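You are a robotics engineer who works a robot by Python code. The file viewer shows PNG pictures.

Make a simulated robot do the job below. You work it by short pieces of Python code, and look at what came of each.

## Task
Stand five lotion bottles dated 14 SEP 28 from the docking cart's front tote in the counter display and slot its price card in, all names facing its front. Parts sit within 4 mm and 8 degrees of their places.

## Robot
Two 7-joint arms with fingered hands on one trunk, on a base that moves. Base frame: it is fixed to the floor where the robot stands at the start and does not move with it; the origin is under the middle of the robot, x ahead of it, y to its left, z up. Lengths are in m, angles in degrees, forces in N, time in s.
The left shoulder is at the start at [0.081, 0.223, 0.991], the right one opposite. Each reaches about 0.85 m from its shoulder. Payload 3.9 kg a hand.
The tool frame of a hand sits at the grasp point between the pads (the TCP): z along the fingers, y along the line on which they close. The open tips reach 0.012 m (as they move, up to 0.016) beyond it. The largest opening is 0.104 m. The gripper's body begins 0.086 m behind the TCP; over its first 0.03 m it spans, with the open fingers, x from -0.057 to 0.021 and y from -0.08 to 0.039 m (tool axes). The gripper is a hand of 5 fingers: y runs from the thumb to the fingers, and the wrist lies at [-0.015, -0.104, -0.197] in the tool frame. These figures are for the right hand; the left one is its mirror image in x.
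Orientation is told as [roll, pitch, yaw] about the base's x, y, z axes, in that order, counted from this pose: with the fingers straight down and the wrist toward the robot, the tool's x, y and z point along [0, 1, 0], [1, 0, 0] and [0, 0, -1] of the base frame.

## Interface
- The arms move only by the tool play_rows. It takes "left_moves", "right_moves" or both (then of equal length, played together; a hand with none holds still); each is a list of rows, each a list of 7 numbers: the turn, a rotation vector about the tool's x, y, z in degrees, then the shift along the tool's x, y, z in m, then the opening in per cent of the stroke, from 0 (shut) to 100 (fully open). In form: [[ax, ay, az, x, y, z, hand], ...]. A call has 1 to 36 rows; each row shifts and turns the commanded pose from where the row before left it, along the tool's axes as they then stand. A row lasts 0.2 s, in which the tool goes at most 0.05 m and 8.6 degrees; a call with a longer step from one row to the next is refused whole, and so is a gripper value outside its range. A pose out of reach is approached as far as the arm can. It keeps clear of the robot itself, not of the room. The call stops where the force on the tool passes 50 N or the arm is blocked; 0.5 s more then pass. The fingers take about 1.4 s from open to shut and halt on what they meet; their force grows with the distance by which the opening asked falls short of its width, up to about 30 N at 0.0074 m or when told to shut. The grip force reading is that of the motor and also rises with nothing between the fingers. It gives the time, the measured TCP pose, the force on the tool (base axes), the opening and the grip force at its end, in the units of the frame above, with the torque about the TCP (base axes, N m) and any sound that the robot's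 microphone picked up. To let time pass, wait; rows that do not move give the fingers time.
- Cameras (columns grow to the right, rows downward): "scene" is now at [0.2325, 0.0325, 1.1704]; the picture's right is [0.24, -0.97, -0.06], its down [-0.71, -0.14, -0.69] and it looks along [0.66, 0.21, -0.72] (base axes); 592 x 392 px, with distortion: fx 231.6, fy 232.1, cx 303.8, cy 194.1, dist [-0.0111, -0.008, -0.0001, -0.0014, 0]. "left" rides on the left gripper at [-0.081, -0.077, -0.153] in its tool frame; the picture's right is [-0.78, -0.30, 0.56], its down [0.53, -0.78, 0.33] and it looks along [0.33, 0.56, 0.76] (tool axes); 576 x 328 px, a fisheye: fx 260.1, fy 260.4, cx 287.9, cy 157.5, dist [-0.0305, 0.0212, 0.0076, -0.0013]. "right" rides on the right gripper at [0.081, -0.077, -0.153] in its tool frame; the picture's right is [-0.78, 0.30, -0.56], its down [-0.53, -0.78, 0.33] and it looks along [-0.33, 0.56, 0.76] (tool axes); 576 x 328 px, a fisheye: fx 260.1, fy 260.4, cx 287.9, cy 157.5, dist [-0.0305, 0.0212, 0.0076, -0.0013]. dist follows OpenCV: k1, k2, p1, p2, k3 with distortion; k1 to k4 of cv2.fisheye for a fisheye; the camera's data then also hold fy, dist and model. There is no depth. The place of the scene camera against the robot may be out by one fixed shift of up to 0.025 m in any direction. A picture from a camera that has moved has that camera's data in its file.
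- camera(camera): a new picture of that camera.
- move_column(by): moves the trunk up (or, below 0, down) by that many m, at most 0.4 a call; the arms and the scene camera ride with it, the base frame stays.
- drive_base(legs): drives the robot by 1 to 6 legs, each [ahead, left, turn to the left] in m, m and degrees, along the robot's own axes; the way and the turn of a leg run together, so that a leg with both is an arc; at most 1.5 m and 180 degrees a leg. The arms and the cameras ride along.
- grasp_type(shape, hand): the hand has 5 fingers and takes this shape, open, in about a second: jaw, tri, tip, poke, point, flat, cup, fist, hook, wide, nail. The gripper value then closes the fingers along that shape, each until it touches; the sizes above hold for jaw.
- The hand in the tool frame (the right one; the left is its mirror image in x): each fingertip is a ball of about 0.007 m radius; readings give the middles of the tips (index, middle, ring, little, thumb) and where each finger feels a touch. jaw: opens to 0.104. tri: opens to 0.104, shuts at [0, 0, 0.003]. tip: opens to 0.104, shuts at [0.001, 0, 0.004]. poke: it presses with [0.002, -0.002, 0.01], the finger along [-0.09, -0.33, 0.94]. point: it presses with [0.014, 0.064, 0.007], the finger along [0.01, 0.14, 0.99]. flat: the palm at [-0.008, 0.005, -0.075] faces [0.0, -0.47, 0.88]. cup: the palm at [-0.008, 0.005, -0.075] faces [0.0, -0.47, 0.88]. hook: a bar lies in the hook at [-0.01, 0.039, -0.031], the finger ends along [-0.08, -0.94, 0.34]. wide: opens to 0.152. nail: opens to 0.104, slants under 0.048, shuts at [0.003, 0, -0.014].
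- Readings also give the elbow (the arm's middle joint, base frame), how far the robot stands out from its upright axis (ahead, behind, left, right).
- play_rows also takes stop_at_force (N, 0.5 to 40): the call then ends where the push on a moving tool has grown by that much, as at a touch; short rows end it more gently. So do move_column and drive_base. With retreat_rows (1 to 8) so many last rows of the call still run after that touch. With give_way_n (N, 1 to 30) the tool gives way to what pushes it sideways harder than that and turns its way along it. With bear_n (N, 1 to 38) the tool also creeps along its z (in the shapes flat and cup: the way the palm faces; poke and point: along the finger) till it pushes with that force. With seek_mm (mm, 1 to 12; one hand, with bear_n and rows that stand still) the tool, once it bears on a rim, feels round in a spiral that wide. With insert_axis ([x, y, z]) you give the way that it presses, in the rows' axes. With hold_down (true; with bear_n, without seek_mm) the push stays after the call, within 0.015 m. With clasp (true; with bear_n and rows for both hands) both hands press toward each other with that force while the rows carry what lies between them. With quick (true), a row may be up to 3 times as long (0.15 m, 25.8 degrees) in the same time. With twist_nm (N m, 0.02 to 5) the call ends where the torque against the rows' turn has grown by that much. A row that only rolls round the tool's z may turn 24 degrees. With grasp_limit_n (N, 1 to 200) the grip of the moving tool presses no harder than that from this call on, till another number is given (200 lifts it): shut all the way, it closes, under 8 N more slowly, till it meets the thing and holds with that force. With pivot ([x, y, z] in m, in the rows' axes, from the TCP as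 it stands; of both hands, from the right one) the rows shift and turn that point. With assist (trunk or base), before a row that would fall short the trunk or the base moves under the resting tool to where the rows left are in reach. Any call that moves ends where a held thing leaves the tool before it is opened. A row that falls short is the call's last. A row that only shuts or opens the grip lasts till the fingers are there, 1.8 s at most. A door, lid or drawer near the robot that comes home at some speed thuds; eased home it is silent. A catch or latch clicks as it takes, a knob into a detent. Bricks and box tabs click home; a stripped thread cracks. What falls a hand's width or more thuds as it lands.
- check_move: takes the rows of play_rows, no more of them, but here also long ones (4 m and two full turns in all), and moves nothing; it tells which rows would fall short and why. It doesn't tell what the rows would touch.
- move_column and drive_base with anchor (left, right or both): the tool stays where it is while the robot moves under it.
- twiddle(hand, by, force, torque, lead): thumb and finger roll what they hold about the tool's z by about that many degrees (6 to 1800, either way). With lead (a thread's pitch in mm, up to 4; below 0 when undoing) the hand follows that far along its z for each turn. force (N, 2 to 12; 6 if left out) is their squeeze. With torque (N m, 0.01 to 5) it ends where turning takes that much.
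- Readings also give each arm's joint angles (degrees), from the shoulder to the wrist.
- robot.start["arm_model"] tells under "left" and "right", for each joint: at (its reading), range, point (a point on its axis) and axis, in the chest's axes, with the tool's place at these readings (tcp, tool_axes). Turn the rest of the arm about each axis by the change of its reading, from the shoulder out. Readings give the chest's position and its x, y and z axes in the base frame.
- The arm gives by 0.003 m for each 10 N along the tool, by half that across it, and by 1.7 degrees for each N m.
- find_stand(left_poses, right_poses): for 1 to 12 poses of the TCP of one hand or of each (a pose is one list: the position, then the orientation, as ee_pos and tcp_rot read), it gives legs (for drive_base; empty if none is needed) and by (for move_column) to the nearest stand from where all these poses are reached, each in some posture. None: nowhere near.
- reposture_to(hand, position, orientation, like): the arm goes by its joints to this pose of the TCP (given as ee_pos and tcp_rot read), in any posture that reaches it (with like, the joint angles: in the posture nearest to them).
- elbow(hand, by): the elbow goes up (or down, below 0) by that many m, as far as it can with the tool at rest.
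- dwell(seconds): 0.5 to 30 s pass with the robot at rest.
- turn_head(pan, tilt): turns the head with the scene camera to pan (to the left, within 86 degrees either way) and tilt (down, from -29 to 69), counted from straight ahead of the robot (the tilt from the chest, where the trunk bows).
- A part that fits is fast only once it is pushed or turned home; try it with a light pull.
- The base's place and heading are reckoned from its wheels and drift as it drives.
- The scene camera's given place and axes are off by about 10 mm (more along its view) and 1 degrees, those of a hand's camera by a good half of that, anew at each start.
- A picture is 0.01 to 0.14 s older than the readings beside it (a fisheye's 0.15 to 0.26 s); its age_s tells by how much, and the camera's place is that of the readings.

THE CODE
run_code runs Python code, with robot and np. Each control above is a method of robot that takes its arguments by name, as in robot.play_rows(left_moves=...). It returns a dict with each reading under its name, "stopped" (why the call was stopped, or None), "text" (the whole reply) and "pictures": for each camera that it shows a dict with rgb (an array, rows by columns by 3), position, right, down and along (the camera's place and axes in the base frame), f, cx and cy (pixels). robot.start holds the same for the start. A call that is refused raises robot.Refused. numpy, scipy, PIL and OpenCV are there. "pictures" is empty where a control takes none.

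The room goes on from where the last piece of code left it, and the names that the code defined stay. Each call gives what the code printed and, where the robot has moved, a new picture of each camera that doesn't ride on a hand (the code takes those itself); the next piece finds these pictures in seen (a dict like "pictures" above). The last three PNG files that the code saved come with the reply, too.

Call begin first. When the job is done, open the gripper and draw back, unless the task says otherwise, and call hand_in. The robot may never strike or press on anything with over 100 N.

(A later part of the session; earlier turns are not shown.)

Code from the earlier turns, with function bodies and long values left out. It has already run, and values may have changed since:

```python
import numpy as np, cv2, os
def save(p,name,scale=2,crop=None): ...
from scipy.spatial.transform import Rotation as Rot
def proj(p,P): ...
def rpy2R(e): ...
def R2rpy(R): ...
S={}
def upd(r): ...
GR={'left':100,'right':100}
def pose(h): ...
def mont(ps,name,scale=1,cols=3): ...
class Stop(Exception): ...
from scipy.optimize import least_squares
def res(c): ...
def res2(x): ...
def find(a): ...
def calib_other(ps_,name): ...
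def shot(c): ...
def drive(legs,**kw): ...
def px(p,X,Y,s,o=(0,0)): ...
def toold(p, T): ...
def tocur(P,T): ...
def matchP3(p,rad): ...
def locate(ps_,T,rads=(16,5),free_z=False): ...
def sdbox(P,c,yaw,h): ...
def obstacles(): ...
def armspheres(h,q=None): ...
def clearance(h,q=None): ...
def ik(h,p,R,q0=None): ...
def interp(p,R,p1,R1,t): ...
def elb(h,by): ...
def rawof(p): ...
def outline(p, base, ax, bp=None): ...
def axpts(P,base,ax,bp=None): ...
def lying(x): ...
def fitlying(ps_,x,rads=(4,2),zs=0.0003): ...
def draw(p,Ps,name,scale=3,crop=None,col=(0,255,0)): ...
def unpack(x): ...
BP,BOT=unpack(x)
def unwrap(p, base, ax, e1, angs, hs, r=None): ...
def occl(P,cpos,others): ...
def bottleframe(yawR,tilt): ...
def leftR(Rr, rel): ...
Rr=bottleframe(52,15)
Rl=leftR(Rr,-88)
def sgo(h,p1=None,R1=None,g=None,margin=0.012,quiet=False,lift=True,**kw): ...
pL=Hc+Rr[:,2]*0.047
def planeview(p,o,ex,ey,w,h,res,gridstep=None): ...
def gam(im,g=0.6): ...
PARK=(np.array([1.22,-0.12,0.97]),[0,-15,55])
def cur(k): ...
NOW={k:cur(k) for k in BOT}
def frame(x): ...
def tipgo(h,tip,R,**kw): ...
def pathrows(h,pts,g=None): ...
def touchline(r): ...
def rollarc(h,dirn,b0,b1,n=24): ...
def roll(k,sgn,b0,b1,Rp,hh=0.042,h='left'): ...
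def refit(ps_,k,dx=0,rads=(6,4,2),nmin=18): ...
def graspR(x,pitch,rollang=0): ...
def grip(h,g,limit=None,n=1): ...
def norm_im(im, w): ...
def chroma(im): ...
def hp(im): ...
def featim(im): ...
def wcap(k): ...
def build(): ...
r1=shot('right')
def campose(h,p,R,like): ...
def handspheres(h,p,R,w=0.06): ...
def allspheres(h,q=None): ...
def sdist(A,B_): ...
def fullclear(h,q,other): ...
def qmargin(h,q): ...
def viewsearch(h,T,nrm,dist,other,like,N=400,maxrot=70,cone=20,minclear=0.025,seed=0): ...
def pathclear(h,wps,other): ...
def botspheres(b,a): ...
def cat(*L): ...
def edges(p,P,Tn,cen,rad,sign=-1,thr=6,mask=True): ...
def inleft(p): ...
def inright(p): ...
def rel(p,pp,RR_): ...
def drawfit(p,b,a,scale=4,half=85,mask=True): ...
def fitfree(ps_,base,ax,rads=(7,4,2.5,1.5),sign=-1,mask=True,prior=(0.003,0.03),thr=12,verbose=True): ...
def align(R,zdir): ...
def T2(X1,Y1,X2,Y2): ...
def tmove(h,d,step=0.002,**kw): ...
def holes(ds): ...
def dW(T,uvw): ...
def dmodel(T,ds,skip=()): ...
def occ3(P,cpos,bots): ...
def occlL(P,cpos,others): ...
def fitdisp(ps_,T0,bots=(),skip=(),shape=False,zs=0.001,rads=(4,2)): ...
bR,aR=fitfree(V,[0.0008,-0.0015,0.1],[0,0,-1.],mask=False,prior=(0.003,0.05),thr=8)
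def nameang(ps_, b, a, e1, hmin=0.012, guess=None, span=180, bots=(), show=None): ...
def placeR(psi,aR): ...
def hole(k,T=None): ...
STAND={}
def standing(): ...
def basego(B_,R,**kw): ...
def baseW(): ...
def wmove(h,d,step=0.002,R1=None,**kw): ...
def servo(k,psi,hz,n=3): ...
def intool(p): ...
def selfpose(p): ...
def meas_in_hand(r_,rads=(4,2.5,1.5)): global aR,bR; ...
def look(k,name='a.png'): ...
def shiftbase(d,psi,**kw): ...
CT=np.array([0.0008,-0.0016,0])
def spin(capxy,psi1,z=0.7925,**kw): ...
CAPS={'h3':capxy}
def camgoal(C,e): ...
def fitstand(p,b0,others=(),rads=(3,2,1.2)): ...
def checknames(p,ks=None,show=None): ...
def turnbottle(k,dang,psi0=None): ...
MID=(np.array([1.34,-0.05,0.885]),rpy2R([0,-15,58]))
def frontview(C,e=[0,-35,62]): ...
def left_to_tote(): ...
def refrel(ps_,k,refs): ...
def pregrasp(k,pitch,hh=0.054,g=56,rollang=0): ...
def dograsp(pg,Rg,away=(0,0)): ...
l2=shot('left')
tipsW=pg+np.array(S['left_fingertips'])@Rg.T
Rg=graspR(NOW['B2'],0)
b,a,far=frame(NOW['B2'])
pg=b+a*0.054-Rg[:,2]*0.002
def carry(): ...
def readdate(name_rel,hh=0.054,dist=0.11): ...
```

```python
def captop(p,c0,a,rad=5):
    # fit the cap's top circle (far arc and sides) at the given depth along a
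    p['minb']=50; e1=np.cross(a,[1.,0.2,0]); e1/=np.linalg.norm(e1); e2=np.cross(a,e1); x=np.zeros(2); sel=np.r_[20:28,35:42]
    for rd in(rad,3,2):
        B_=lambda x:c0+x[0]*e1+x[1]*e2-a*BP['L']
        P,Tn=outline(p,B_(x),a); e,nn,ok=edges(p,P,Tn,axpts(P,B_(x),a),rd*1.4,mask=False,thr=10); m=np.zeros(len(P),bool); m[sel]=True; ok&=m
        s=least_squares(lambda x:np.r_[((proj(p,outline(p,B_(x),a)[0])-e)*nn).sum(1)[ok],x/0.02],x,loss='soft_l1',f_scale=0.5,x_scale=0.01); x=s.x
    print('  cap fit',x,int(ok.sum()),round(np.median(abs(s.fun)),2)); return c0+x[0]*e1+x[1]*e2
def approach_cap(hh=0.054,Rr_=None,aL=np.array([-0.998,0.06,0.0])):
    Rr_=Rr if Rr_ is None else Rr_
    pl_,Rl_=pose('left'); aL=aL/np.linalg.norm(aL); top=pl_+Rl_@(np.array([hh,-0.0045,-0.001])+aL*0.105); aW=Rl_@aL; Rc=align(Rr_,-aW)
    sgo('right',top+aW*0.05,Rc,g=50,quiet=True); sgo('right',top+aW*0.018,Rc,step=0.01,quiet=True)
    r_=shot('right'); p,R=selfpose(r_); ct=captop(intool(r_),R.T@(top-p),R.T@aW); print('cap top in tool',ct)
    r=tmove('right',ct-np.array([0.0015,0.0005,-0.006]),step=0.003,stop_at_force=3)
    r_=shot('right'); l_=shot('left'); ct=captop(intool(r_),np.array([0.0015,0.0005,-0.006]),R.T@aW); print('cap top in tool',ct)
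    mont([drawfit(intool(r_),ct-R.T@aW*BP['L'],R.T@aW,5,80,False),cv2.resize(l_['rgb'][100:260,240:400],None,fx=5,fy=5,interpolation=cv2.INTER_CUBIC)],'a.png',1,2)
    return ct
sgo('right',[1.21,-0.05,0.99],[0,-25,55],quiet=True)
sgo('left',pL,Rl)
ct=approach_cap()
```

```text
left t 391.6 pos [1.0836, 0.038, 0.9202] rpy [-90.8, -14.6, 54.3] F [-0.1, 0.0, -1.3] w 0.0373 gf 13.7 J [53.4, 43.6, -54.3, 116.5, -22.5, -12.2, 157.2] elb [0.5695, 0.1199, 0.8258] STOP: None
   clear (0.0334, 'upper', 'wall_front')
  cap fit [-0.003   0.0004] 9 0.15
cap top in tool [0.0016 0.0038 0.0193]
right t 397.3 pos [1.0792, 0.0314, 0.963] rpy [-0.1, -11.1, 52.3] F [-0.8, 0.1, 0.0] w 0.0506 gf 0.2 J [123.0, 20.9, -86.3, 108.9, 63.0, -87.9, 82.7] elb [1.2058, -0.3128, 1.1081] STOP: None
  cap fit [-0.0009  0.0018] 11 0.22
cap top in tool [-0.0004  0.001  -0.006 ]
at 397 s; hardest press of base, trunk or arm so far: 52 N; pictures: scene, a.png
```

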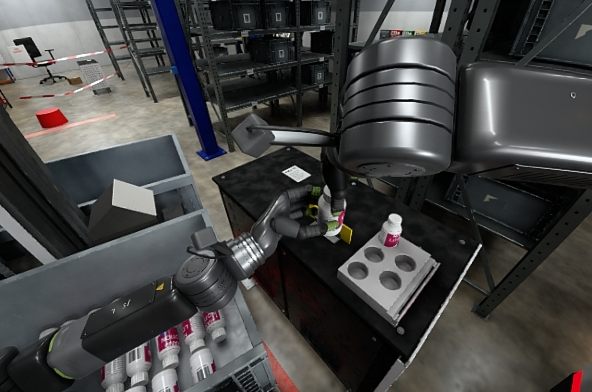

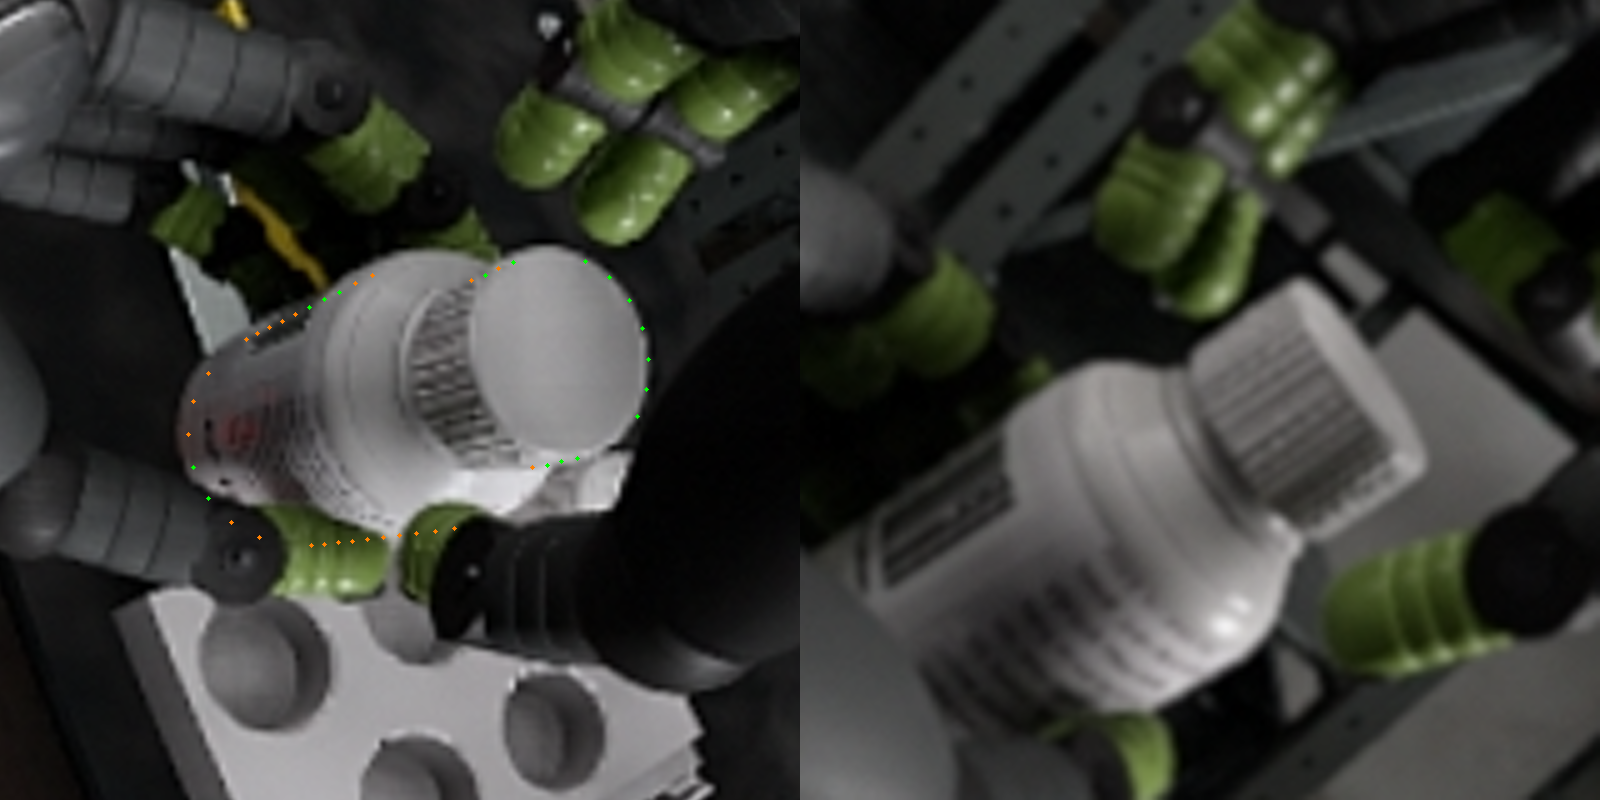

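```python
tmove('right',[0.0005,-0.0005,-0.0045])
grip('right',0,15,n=5); print(S['left_contact_force'])
r5=shot('right'); l5=shot('left')
mont([cv2.resize(r5['rgb'][120:280,190:350],None,fx=5,fy=5,interpolation=cv2.INTER_CUBIC),cv2.resize(l5['rgb'][100:260,240:400],None,fx=5,fy=5,interpolation=cv2.INTER_CUBIC)],'a.png',1,2)
```

```text
right t 398.4 pos [1.0777, 0.031, 0.9675] rpy [-0.2, -11.1, 52.2] F [0.1, 0.3, 0.5] w 0.0506 gf 0.1 J [123.5, 20.8, -85.8, 108.8, 63.6, -88.3, 82.4] elb [1.2061, -0.3142, 1.114] STOP: None
right t 400.9 pos [1.0777, 0.0312, 0.9673] rpy [-0.1, -11.1, 52.2] F [0.2, 0.2, 0.4] w 0.0211 gf 10.4 J [123.4, 20.8, -85.9, 108.8, 63.6, -88.3, 82.4] elb [1.2068, -0.314, 1.1135] STOP: None
['left_touch: [[-0.0053, 0.0214, 0.0042], [0.0111, 0.0212, 0.0041], [0.0272, 0.0208, 0.0006], -, [-0.0004, -0.0228, 0.0037]]', 'right_touch: [[0.007, 0.01, 0.0034], [-0.0076, 0.0099, 0.0043], -, -, [0.0014, -0.0179, 0.0029]]']
[-0.2, 0.1, -1.4]
at 401 s; hardest press of base, trunk or arm so far: 52 N; pictures: scene, a.png
```

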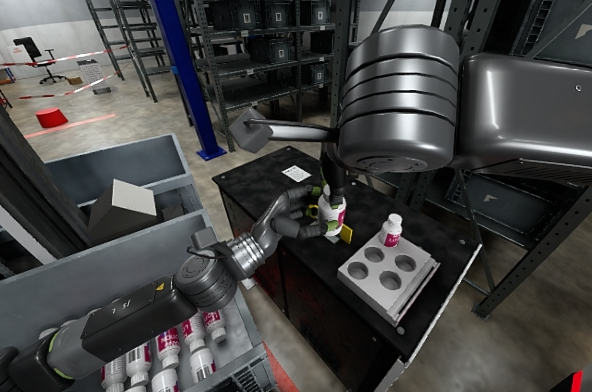

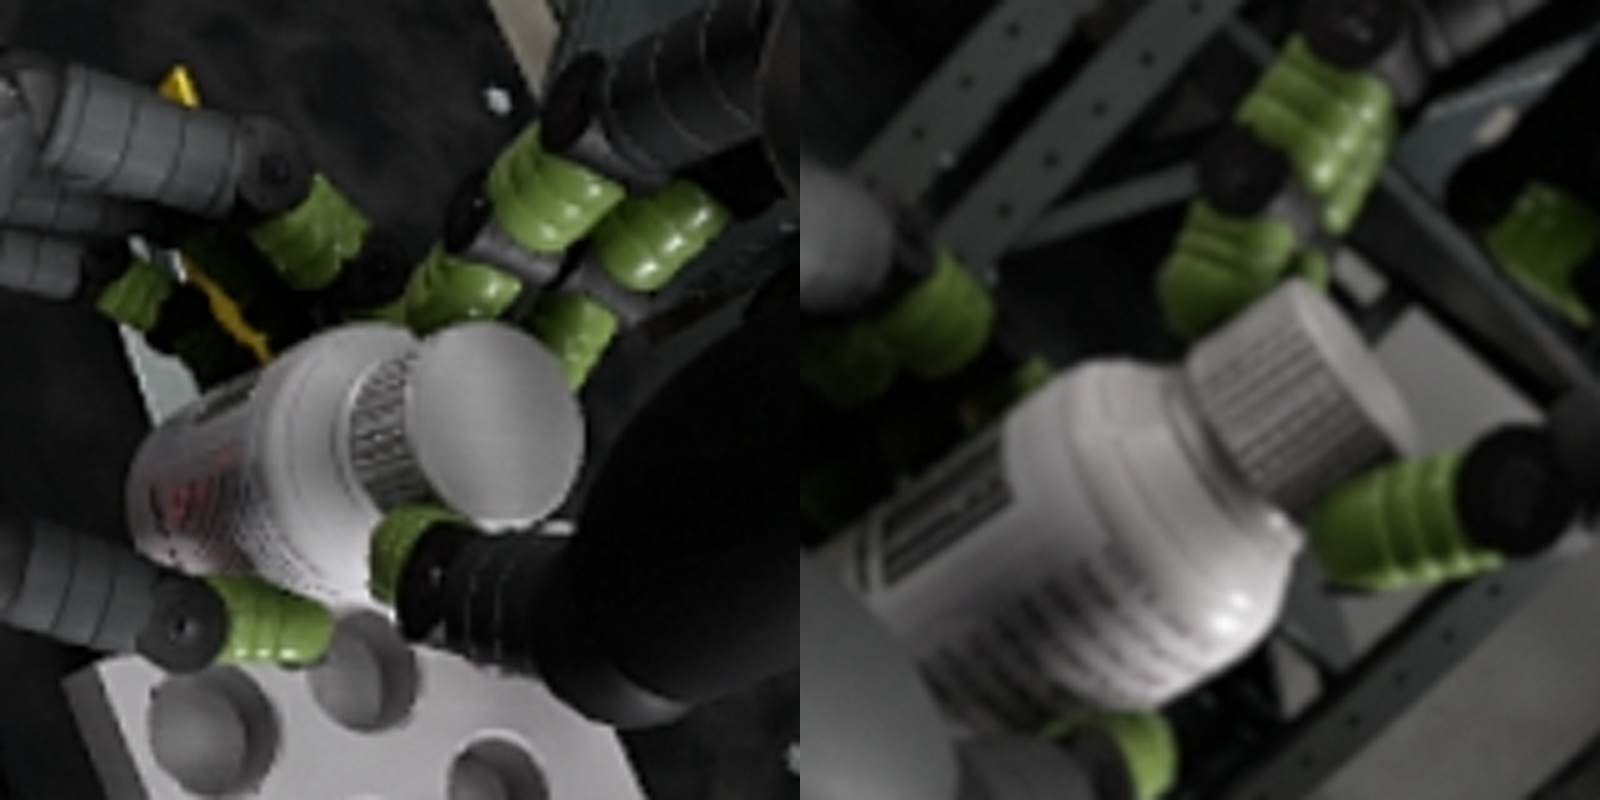

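```python
def release_left():
    global bR,aR
    grip('left',68,n=2); upd(robot.dwell(seconds=0.5))
    if 'right_touch' not in S['text']: raise Stop('no hold')
    tmove('left',[0,0,-0.06],step=0.01,quiet=True)
    l6=shot('left'); r6=shot('right')
    bR,aR=np.array([0.001,0.,0.097]),np.array([0,0,-1.]); meas_in_hand(r6,(6,4,2.5,1.5))
    q=inright(l6); q['minb']=45; b_,a_=fitfree([q],bR,aR,mask=False,prior=(0.003,0.02))
    nu,c=nameang([q],b_,a_,np.array([0,1.,0]),show='b.png'); nu2,c2=nameang([intool(r6)],bR,aR,np.array([0,1.,0]),guess=nu,span=25)
    print('name - yaw',round(nu,1),round(c,3),'(right cam',round(nu2,1),round(c2,3),') yaw needed',(-85.7-nu+180)%360-180)
    sgo('left',[0.96,0.13,0.95],Rl); return nu
def hover(k,psi):
    R=placeR(psi,aR); H=hole(k); p,Rc=pose('right')
    basego([H[0]-0.02,H[1]-0.01,0.83],R,step=0.02,ang=4,quiet=True); basego(H+[0,0,0.10],R,step=0.02,quiet=True)
    basego(H+[0,0,0.03],R,step=0.01,stop_at_force=3,quiet=True)
    e,a=look(k,None); shiftbase([e[0],e[1],e[2]+0.008],psi,stop_at_force=3)
    for i in range(3):
        e,a=look(k,'a.png')
        if np.linalg.norm(e[:2])<0.0008 and -e[2]<0.005: break
        if i<2: shiftbase([e[0],e[1],e[2]+0.0035],psi,stop_at_force=3)
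nu=release_left()
hover('h2',25)
```

```text
left t 403.0 pos [1.0834, 0.0375, 0.9195] rpy [-90.8, -14.5, 54.2] F [0.1, -0.1, 0.0] w 0.0731 gf 0.0 J [54.1, 43.6, -54.2, 117.1, -20.0, -12.9, 154.9] elb [0.5727, 0.1199, 0.8215] STOP: None
['right_touch: [[0.0067, 0.0093, 0.0042], [-0.0067, 0.0105, 0.0042], -, -, [-0.0005, -0.0172, 0.0027]]']
fit shift [ 0.0022 -0.0017  0.001 ] tilt [0.9787 0.2181] inl 24 of 27
  in hand base [ 0.0029 -0.0014  0.0968] cap [ 0.0042 -0.0026 -0.0007] tilt [ 0.7269 -0.6904]
fit shift [ 0.0071 -0.0041 -0.0053] tilt [-0.0405  0.0567] inl 15 of 19
name - yaw -97.9 0.008 (right cam -75.3 0.008 ) yaw needed 12.188646783689393
left t 410.5 pos [0.9591, 0.1291, 0.952] rpy [-90.9, -14.8, 54.4] F [0.1, -0.1, 0.6] w 0.0731 gf 0.0 J [70.1, 74.8, -71.8, 118.5, 67.1, 17.9, 87.4] elb [0.4451, 0.127, 0.9559] STOP: None
   clear (0.1126, 'palm', 'wall_far')
fit shift [-0.0022  0.0009 -0.0013] tilt [-0.5501 -0.4842] inl 24 of 26
  in hand base [ 0.     -0.0004  0.0976] cap [ 0.0009 -0.0004  0.0001] tilt [0.5064 0.0084]
disp [1.2171 0.0109 0.7166] 4.29 [] n 79 res 0.25
  offset [-0.0005  0.0039] height 0.0279 tilt [0.7527 0.081 ]
fit shift [ 0.0011 -0.0008 -0.0039] tilt [-0.5608 -0.2901] inl 23 of 27
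  in hand base [-0.0005 -0.      0.0982] cap [-0.0002  0.0009  0.0007] tilt [0.1755 0.546 ]
disp [1.2166 0.0109 0.7167] 4.56 [] n 73 res 0.25
  offset [-0.0007  0.0003] height 0.0098 tilt [ 0.3983 -0.2798]
fit shift [ 0.0015 -0.0013 -0.0033] tilt [ 0.1393 -0.0735] inl 26 of 28
  in hand base [-0.0003 -0.0002  0.0978] cap [0.0002 0.0007 0.0003] tilt [0.3327 0.5375]
disp [1.2179 0.0103 0.7167] 4.62 [] n 65 res 0.24
  offset [ 0.001  -0.0002] height 0.0031 tilt [-0.0904  0.3135]
fit shift [ 0.0014 -0.0011 -0.0018] tilt [-0.1414  0.3087] inl 27 of 29
  in hand base [ 0.0007 -0.0005  0.0975] cap [ 0.0008  0.0001 -0.    ] tilt [0.0526 0.3455]
disp [1.2161 0.0116 0.7167] 4.68 [] n 66 res 0.23
  offset [-0.0004 -0.0005] height 0.0035 tilt [-0.4029 -0.4336]
at 422 s; hardest press of base, trunk or arm so far: 52 N; pictures: scene, b.png, a.png
```

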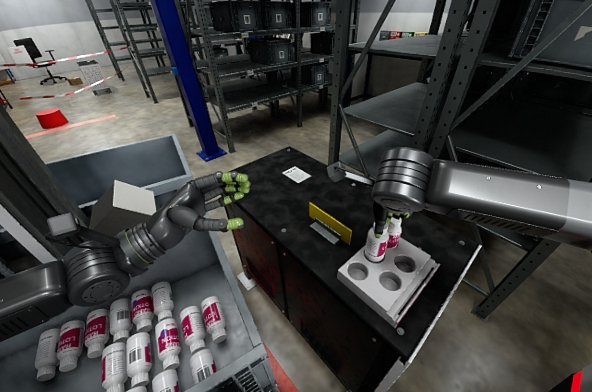

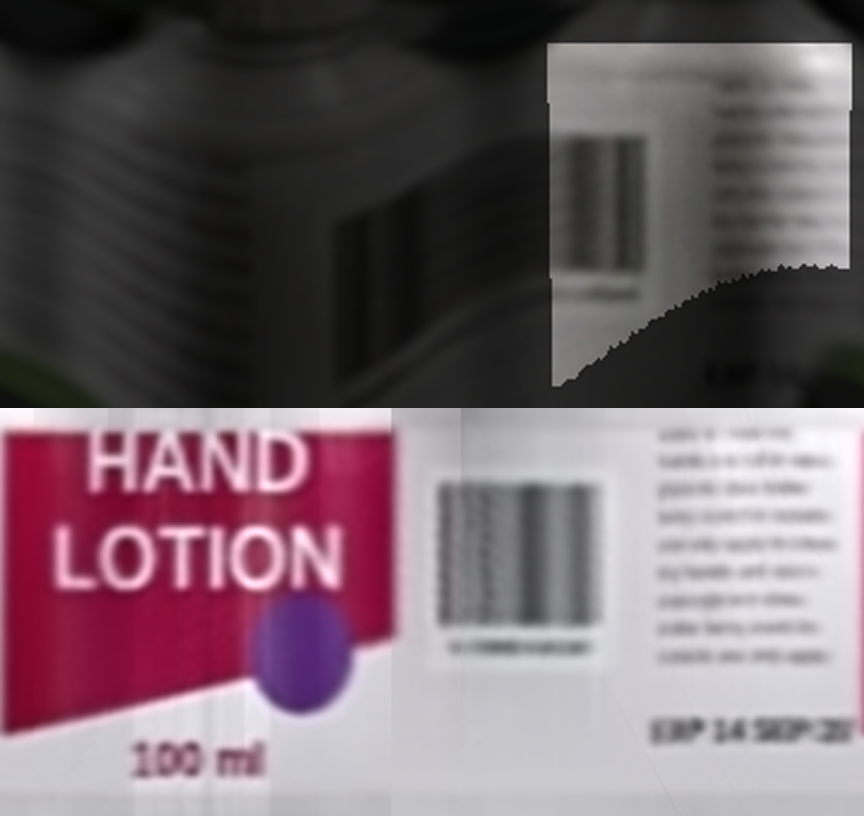

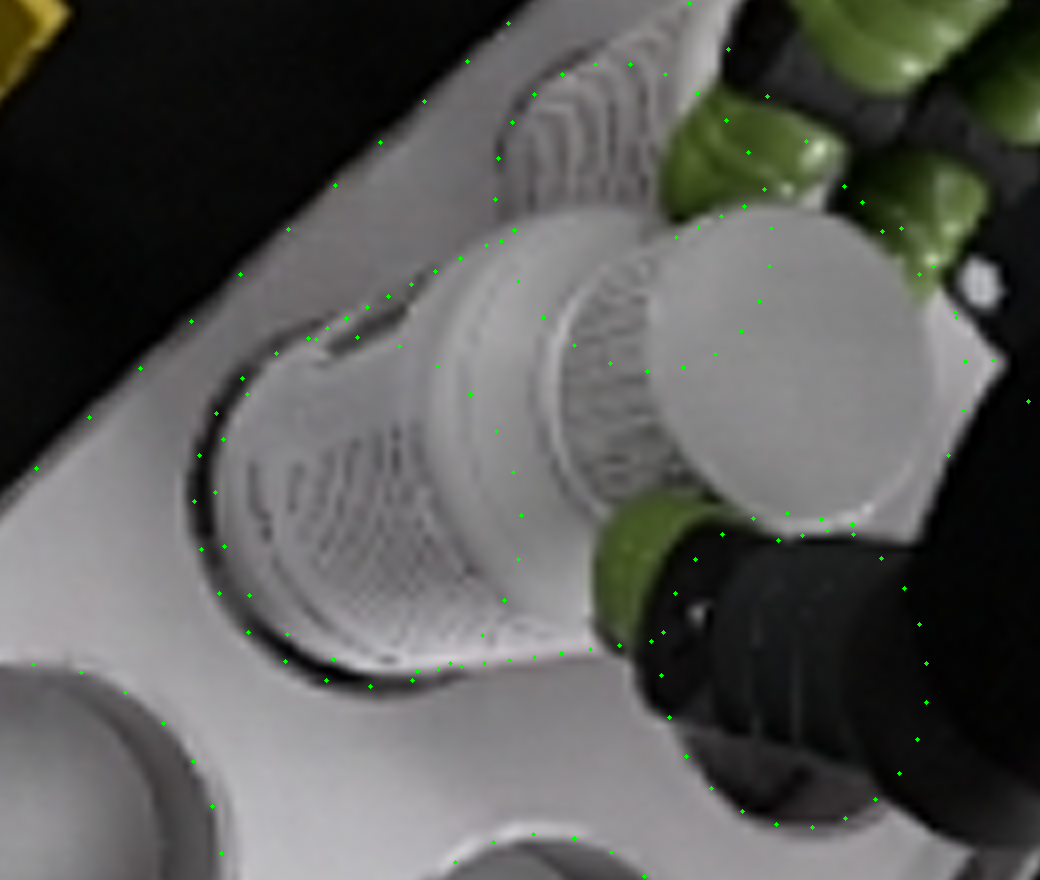

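```python
def seat(k):
    z0=pose('right')[0][2]
    r=wmove('right',[0,0,-0.034],step=0.001,stop_at_force=3,touch_ok=True,quiet=True)
    upd(robot.dwell(seconds=0.6)); d=z0-pose('right')[0][2]; print('sank',round(d,4),S['right_mean force'],touchline(S))
    if d<0.022 or not r['stopped']: look(k,'a.png'); raise Stop('not seated')
    p,R=pose('right'); tl=np.array(S['right_fingertips']); CAPS[k]=(p+R@np.array([0.0005,(tl[0,1]+tl[1,1])/4+tl[4,1]/2+0.0005,0]))[:2]; print('cap',CAPS[k],hole(k))
    grip('right',40,n=2); STAND[k]=hole(k)-[0,0,0.024]
    wmove('right',[0,0,0.012],step=0.004,quiet=True); wmove('right',[0,0,0.045],step=0.015,quiet=True)
def turnbottle(k,dang,psi0=None):
    capxy=CAPS[k]; psi0=60-dang/2 if psi0 is None else psi0; R=rpy2R([0,0,psi0]); p=np.r_[capxy,0.7925]-R@CT
    sgo('right',p+[0,0,0.06],R,g=40,quiet=True); sgo('right',p+[0,0,0.024],R,step=0.01,quiet=True); upd(robot.dwell(seconds=0.5))
    # centre on the cap as the camera sees it
    r_=shot('right'); ps_,Rs_=selfpose(r_); ct=captop(intool(r_),Rs_.T@(np.r_[capxy,0.7985]-ps_),np.array([0,0,-1.]),rad=4)
    d=np.array([ct[0]-0.001,ct[1]-0.0003,0]); print('  cap offset in tool',d[:2])
    if np.linalg.norm(d)>0.006: raise Stop('cap not where expected')
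    tmove('right',d*0.7+[0,0,0.024],step=0.003,stop_at_force=3,quiet=True)
    grip('right',0,12,n=4); p,R=pose('right')
    spin((p+R@CT)[:2],R2rpy(R)[2]+dang,z=p[2],stop_at_force=5)
    grip('right',40,n=2); wmove('right',[0,0,0.012],step=0.004,quiet=True); wmove('right',[0,0,0.045],step=0.015,quiet=True)
seat('h2')
turnbottle('h2',-38)
r_=frontview([1.235,-0.165,0.895],[0,-35,72]); checknames(r_); save(r_,'a.png',2)
```

```text
right t 429.2 pos [1.218, 0.0115, 0.7887] rpy [0.2, -0.7, 24.7] F [0.1, -0.3, 1.4] w 0.0219 gf 12.7 J [105.9, 26.9, -97.4, 95.4, 53.8, -84.6, 93.9] elb [1.233, -0.3325, 1.0181] STOP: stopped in row 32 (right hand): the force on the tool changed by as much as was asked; the commanded pose now lies on the row's line, as far along as the tool got
sank 0.0286 [0.03, -0.57, 2.16] ['right_touch: [[0.0068, 0.01, 0.0042], [-0.0059, 0.0088, 0.0039], -, -, [0.0014, -0.0179, 0.0033]]']
cap [1.2148 0.0104] [1.2165 0.0083 0.7167]
right t 431.5 pos [1.218, 0.0116, 0.7882] rpy [0.2, -0.8, 24.8] F [0.1, 0.3, -0.5] w 0.0412 gf 0.1 J [105.9, 26.9, -97.4, 95.4, 53.7, -84.6, 94.0] elb [1.2336, -0.3335, 1.0176] STOP: None
[]
  cap fit [-0.0003  0.0013] 10 0.29
  cap offset in tool [-0.0001 -0.0026]
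right t 442.2 pos [1.2155, 0.0097, 0.7914] rpy [0.0, 0.0, 78.9] F [-0.1, -0.3, 0.4] w 0.0214 gf 9.6 J [102.2, 38.9, -91.5, 94.7, 72.0, -54.3, 29.1] elb [1.2508, -0.3995, 0.999] STOP: None
['right_touch: [[0.0077, 0.0111, 0.0034], [-0.007, 0.0143, 0.0044], -, -, [0.0004, -0.0161, 0.0033]]']
right t 444.7 pos [1.2162, 0.0072, 0.7913] rpy [0.2, -0.1, 41.1] F [-0.4, 0.2, 0.2] w 0.0222 gf 11.7 J [103.7, 32.3, -94.0, 98.5, 53.7, -75.6, 77.4] elb [1.243, -0.3598, 1.0095] STOP: None
['right_touch: [[0.0078, 0.011, 0.0041], [-0.0059, 0.0141, 0.0036], -, -, [0.0002, -0.0162, 0.0034]]'] (0.16, 'palm', 'bench')
right t 446.2 pos [1.2162, 0.0073, 0.7913] rpy [0.2, -0.1, 41.2] F [-0.1, 0.0, -0.5] w 0.0416 gf 0.1 J [103.7, 32.3, -94.0, 98.4, 53.8, -75.6, 77.2] elb [1.2416, -0.3632, 1.0109] STOP: None
[]
path clear 0.0151226143371853
disp [1.217  0.0069 0.7186] 4.4 [] n 69 res 0.24
h3 off well centre mm [-0.1  3.1 -3.7] edges 24 0.2 NAME ANGLE -2.3 cost 0.19
h2 off well centre mm [-1.4  2.  -4.1] edges 26 0.29 NAME ANGLE -0.9 cost 0.174
at 453 s; hardest press of base, trunk or arm so far: 52 N; pictures: scene, c.png, a.png
```

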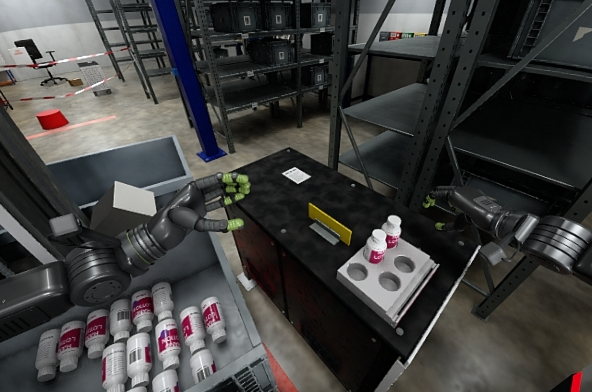

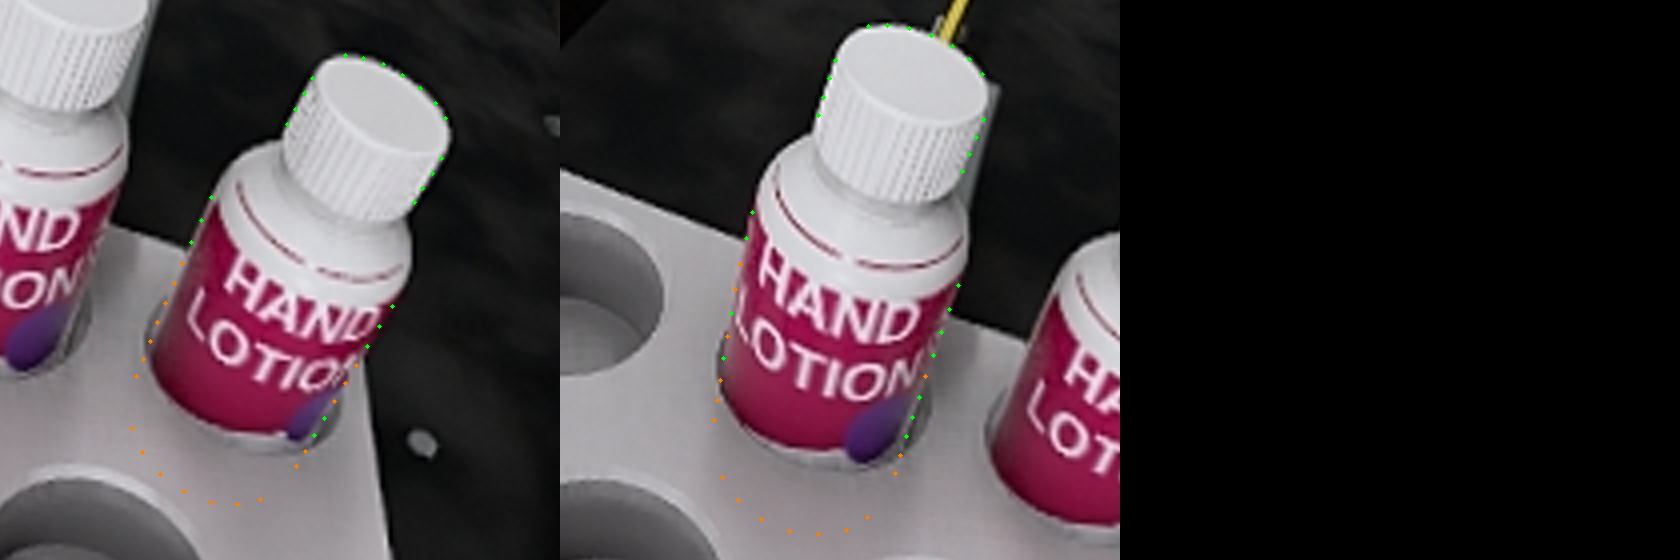

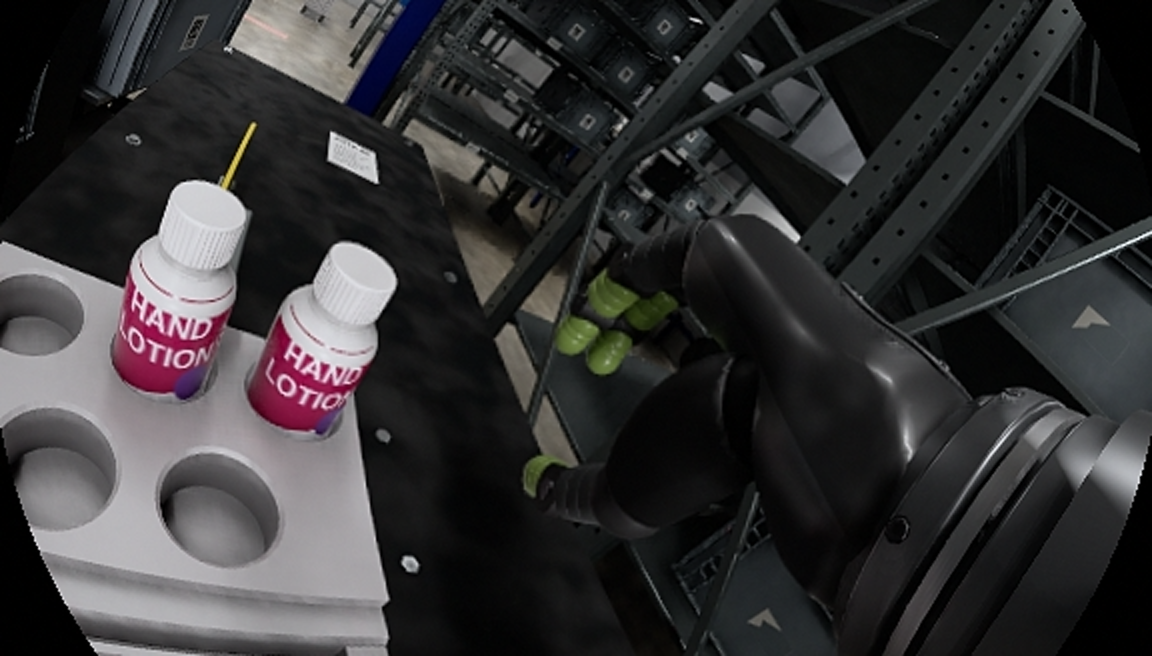

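```python
sgo('right',*MID,quiet=True); sgo('right',*PARK,quiet=True)
left_to_tote()
upd(robot.grasp_type(shape='poke',hand='left')); upd(robot.dwell(seconds=1.0))
upd(robot.turn_head(pan=45,tilt=42))
Rp6=graspR(NOW['A6'],5,20); print(R2rpy(Rp6))
sgo('left',[0.76,0.32,0.72],Rp6); upd(robot.dwell(seconds=0.5))
l1=shot('left')
draw(l1,[outline(l1,*lying(v))[0] for k,v in NOW.items()],'a.png',2.5 if 0 else 2);
for k in('A6','A5','B5','B6'): refit([l1],k,nmin=0)
```

```text
left t 461.9 pos [0.7414, 0.1997, 0.9195] rpy [0.0, -9.9, 4.7] F [0.3, 0.0, 0.1] w 0.0731 gf 0.0 J [87.8, 99.0, -58.9, 116.7, -62.0, 59.7, 154.7] elb [0.3494, 0.0507, 1.0266] STOP: None
   clear (0.1616, 'palm', 'mast')
[20.      5.     -7.3576]
left t 470.6 pos [0.7609, 0.3198, 0.718] rpy [19.9, 5.0, -7.0] F [0.6, -0.5, -0.2] w 0.0 gf 0.1 J [71.3, 81.5, -69.8, 98.8, -88.2, 43.2, 132.0] elb [0.4194, 0.1119, 0.9799] STOP: None
   clear (0.0246, 'palm', 'wall_back')
A6 at [0.7553 0.3638] yaw -7.5 moved [ 0.0018 -0.0013] res 0.25 inliers 28
A5 at [0.7048 0.3732] yaw -6.3 moved [0.0005 0.0002] res 0.21 inliers 27
B5 at [0.7397 0.245 ] yaw -7.5 moved [ 0.0012 -0.0031] res 0.47 inliers 30
B6 at [0.7985 0.2402] yaw -7.4 moved [ 0.0029 -0.0032] res 0.26 inliers 28
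at 471 s; hardest press of base, trunk or arm so far: 52 N; pictures: scene, a.png
```

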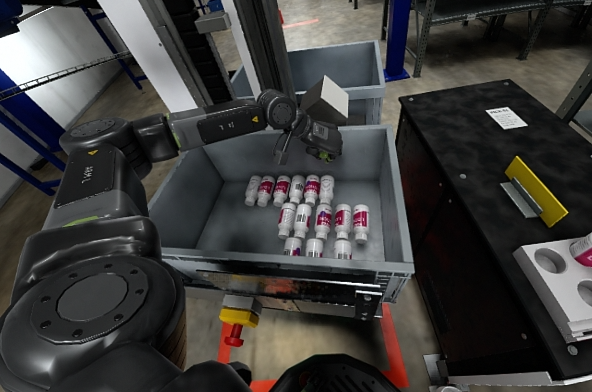

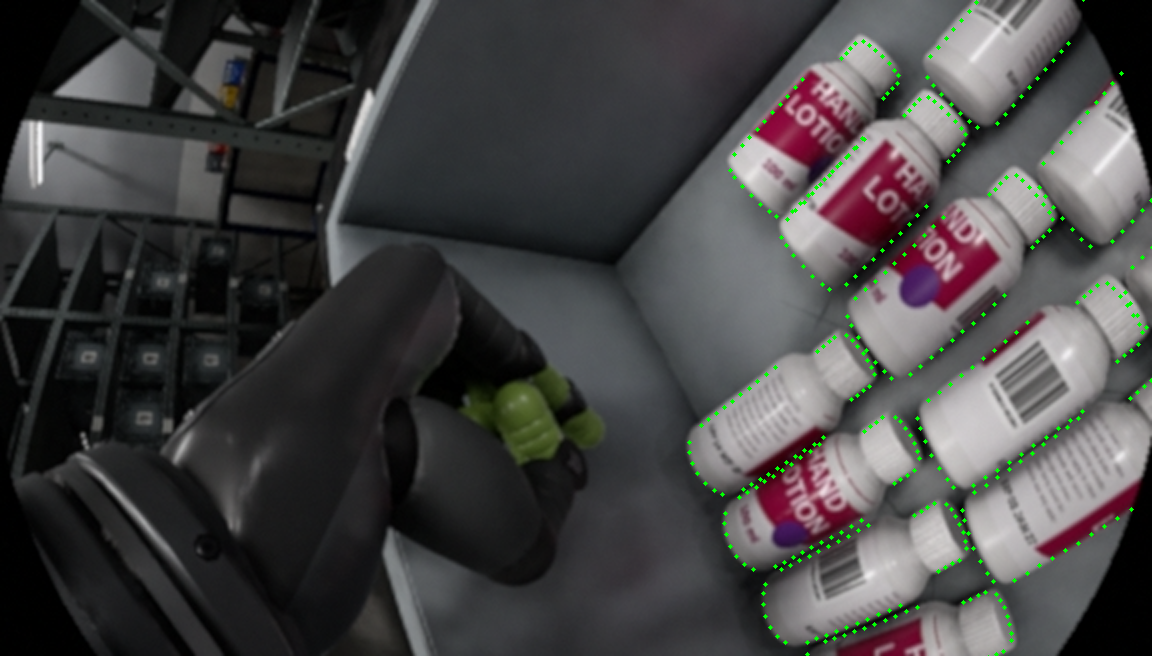

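```python
roll('A6',+1,-22,23,Rp6,hh=0.045)
l1=shot('left'); NOW['A6']=refit([l1],'A6',0.024); refit([l1],'A5',nmin=0); refit([l1],'B5',nmin=0)
draw(l1,[outline(l1,*lying(v))[0] for k,v in NOW.items()],'a.png',2);
```

```text
left t 476.6 pos [0.7369, 0.3221, 0.6203] rpy [19.7, 5.1, -7.2] F [0.2, 0.0, 0.7] w 0.0 gf 0.0 J [60.8, 78.1, -73.7, 91.0, -83.8, 29.8, 121.7] elb [0.4285, 0.116, 0.9545] STOP: stopped in row 13 (left hand): the force on the tool changed by as much as was asked; the commanded pose now lies on the row's line, as far along as the tool got
['left_touch: [[-0.0053, 0.0032, 0.011], -, -, -, -]']
left t 483.4 pos [0.7853, 0.3168, 0.6207] rpy [19.7, 5.1, -7.1] F [0.1, 0.7, -1.0] w 0.0 gf 0.0 J [63.5, 72.3, -73.7, 90.6, -93.9, 32.3, 132.4] elb [0.4504, 0.1292, 0.9337] STOP: None
[] d 0.023765944424883823
A6 at [0.7794 0.3618] yaw -7.9 moved [ 0.0259 -0.0033] res 0.26 inliers 28
A5 at [0.7051 0.3725] yaw -6.9 moved [ 0.0008 -0.0006] res 0.25 inliers 22
B5 at [0.7394 0.2474] yaw -7.6 moved [ 0.001  -0.0008] res 0.49 inliers 26
at 488 s; hardest press of base, trunk or arm so far: 52 N; pictures: scene, a.png
```

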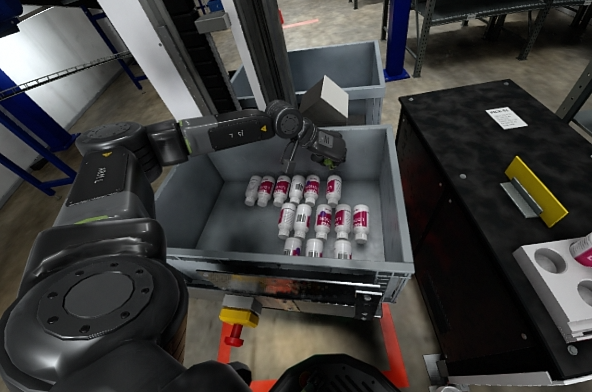

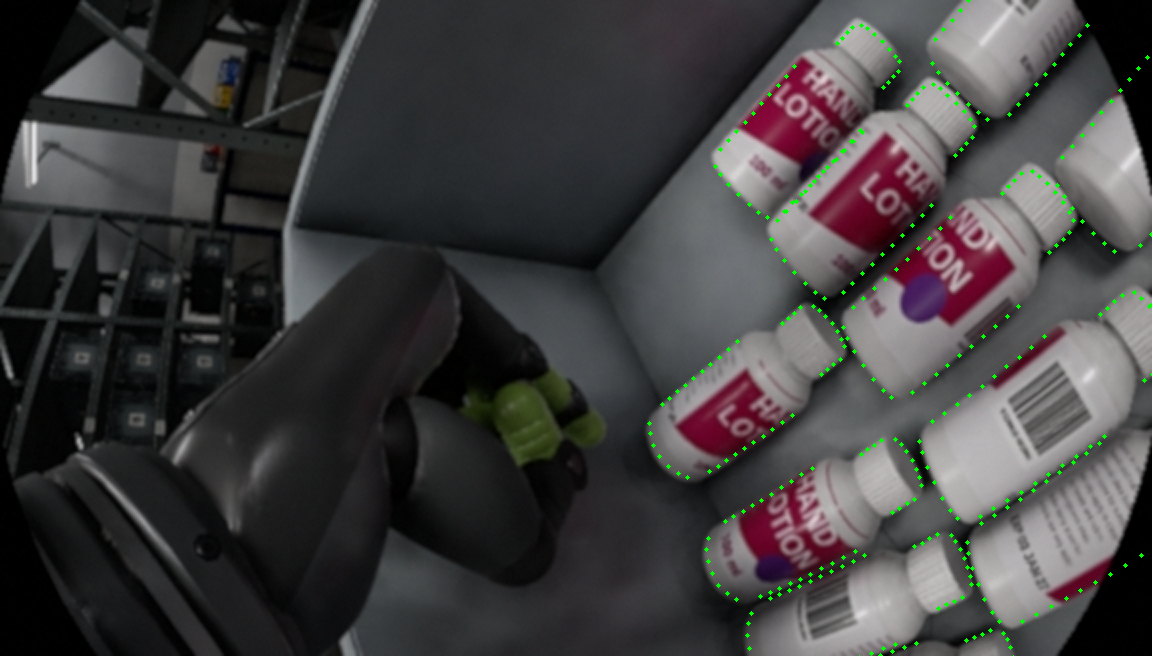

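```python
def pregrasp(k,pitch,hh=0.054,g=56,rollang=0):
    p,R=pose('left'); sgo('left',[p[0],p[1]-0.01,max(p[2],0.72)],R,quiet=True)
    upd(robot.grasp_type(shape='jaw',hand='left')); GR['left']=g
    Rg=graspR(NOW[k],pitch,rollang); b,a,far=frame(NOW[k]); pg=b+a*hh-Rg[:,2]*0.002
    sgo('left',pg+[0,-0.008,0.09],Rg,g=g,quiet=True,margin=0.006); upd(robot.dwell(seconds=0.5)); l1=shot('left')
    sgo('left',pg+[0,0,0.045],Rg,margin=0.006); upd(robot.dwell(seconds=0.5))
    l2=shot('left'); x=refit([l1,l2],k,nmin=0)
    tipsW=pg+np.array(S['left_fingertips'])@Rg.T
    draw(l2,[outline(l2,*lying(v))[0] for v in NOW.values()]+[tipsW],'a.png',4,(150,40,480,328)); return x
x=pregrasp('A6',0,0.055,56,8)
```

```text
left t 493.7 pos [0.7712, 0.3078, 0.6343] rpy [8.1, 0.1, -8.2] F [-0.3, 1.5, 0.3] w 0.058 gf 0.0 J [61.3, 73.1, -67.8, 84.2, -69.8, 42.0, 115.8] elb [0.4489, 0.1258, 0.9355] STOP: None
   clear (0.0162, 'palm', 'wall_back')
A6 at [0.78   0.3625] yaw -8.1 moved [0.0006 0.0008] res 0.53 inliers 41
at 494 s; hardest press of base, trunk or arm so far: 52 N; pictures: scene, a.png
```

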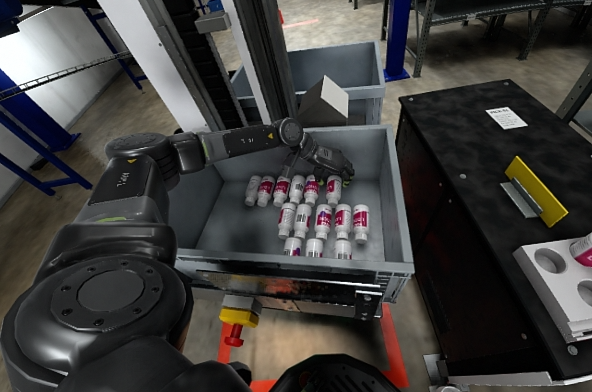

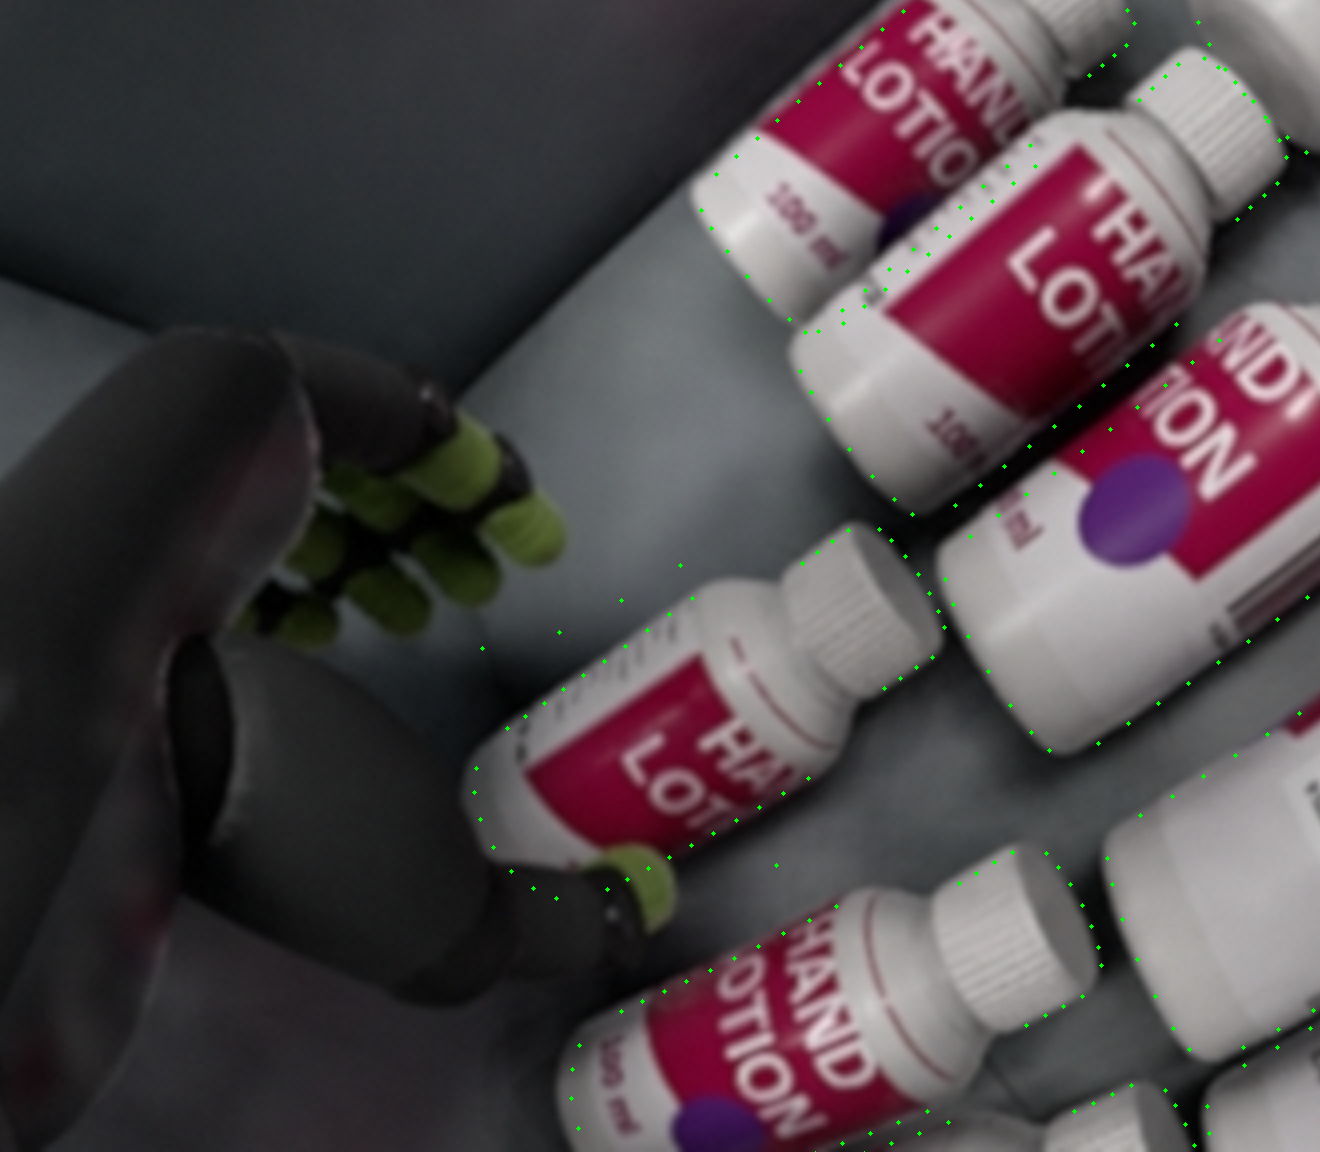

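```python
NOW['A6']=x; Rg=graspR(x,0,8); b,a,far=frame(x); pg=b+a*0.055-Rg[:,2]*0.002
dograsp(pg,Rg,(0.002,0))
if S['text'].count('left_touch')==0: raise Stop('no hold')
NOW.pop('A6')
def carry():
    p,R=pose('left'); sgo('left',[p[0],p[1]-0.01,0.68],R,step=0.02,quiet=True,margin=0.005)
    sgo('left',[max(p[0],0.53),min(p[1],0.22),0.79],R,step=0.025,quiet=True,margin=0.005)
    sgo('left',[0.74,0.18,0.93],[0,-10,5],step=0.03,quiet=True); sgo('left',[0.92,0.13,0.97],Rl,step=0.03,quiet=True)
    r=sgo('left',pL+[0,0.02,0.07],Rl,step=0.03); print(touchline(r))
carry(); upd(robot.turn_head(pan=5,tilt=25))
```

```text
left t 496.4 pos [0.7723, 0.3071, 0.5918] rpy [8.1, 0.1, -8.2] F [0.4, -0.1, 0.7] w 0.058 gf 0.0 J [59.6, 69.6, -71.1, 79.3, -66.5, 38.0, 110.2] elb [0.4604, 0.1304, 0.9195] STOP: None
   clear (0.0168, 'palm', 'wall_back')
[]
left t 498.4 pos [0.7721, 0.3071, 0.592] rpy [8.1, 0.1, -8.2] F [0.0, -0.4, 0.1] w 0.0377 gf 14.0 J [59.7, 69.6, -71.1, 79.3, -66.5, 38.0, 110.3] elb [0.4604, 0.1304, 0.9195] STOP: None
['left_touch: [[-0.0071, 0.0207, 0.0041], [0.0099, 0.0197, 0.0036], [0.0283, 0.0174, 0.0012], -, [-0.0003, -0.0244, 0.0028]]']
left t 500.2 pos [0.7747, 0.3073, 0.6205] rpy [8.1, 0.1, -8.2] F [-0.8, 1.1, -1.1] w 0.0362 gf 14.1 J [62.3, 72.0, -70.8, 82.9, -68.8, 40.2, 114.6] elb [0.452, 0.1245, 0.9332] STOP: None
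['left_touch: [[-0.0066, 0.0199, 0.0043], [0.0105, 0.0204, 0.0041], [0.0269, 0.0185, -0.0001], -, [0.0002, -0.024, 0.0031]]']
left t 515.1 pos [1.0837, 0.0591, 0.9905] rpy [-90.6, -15.3, 54.0] F [-0.2, -0.7, -1.5] w 0.0362 gf 14.1 J [91.8, 52.8, -87.4, 117.4, 136.5, 21.9, 21.2] elb [0.5739, 0.1705, 0.9637] STOP: None
   clear (0.1105, 'wrist', 'wall_far')
['left_touch: [[-0.0058, 0.0211, 0.0036], [0.0105, 0.0193, 0.0044], [0.0272, 0.0175, 0.0006], -, [0.0009, -0.0236, 0.0024]]']
at 517 s; hardest press of base, trunk or arm so far: 52 N; pictures: scene, b.png
```

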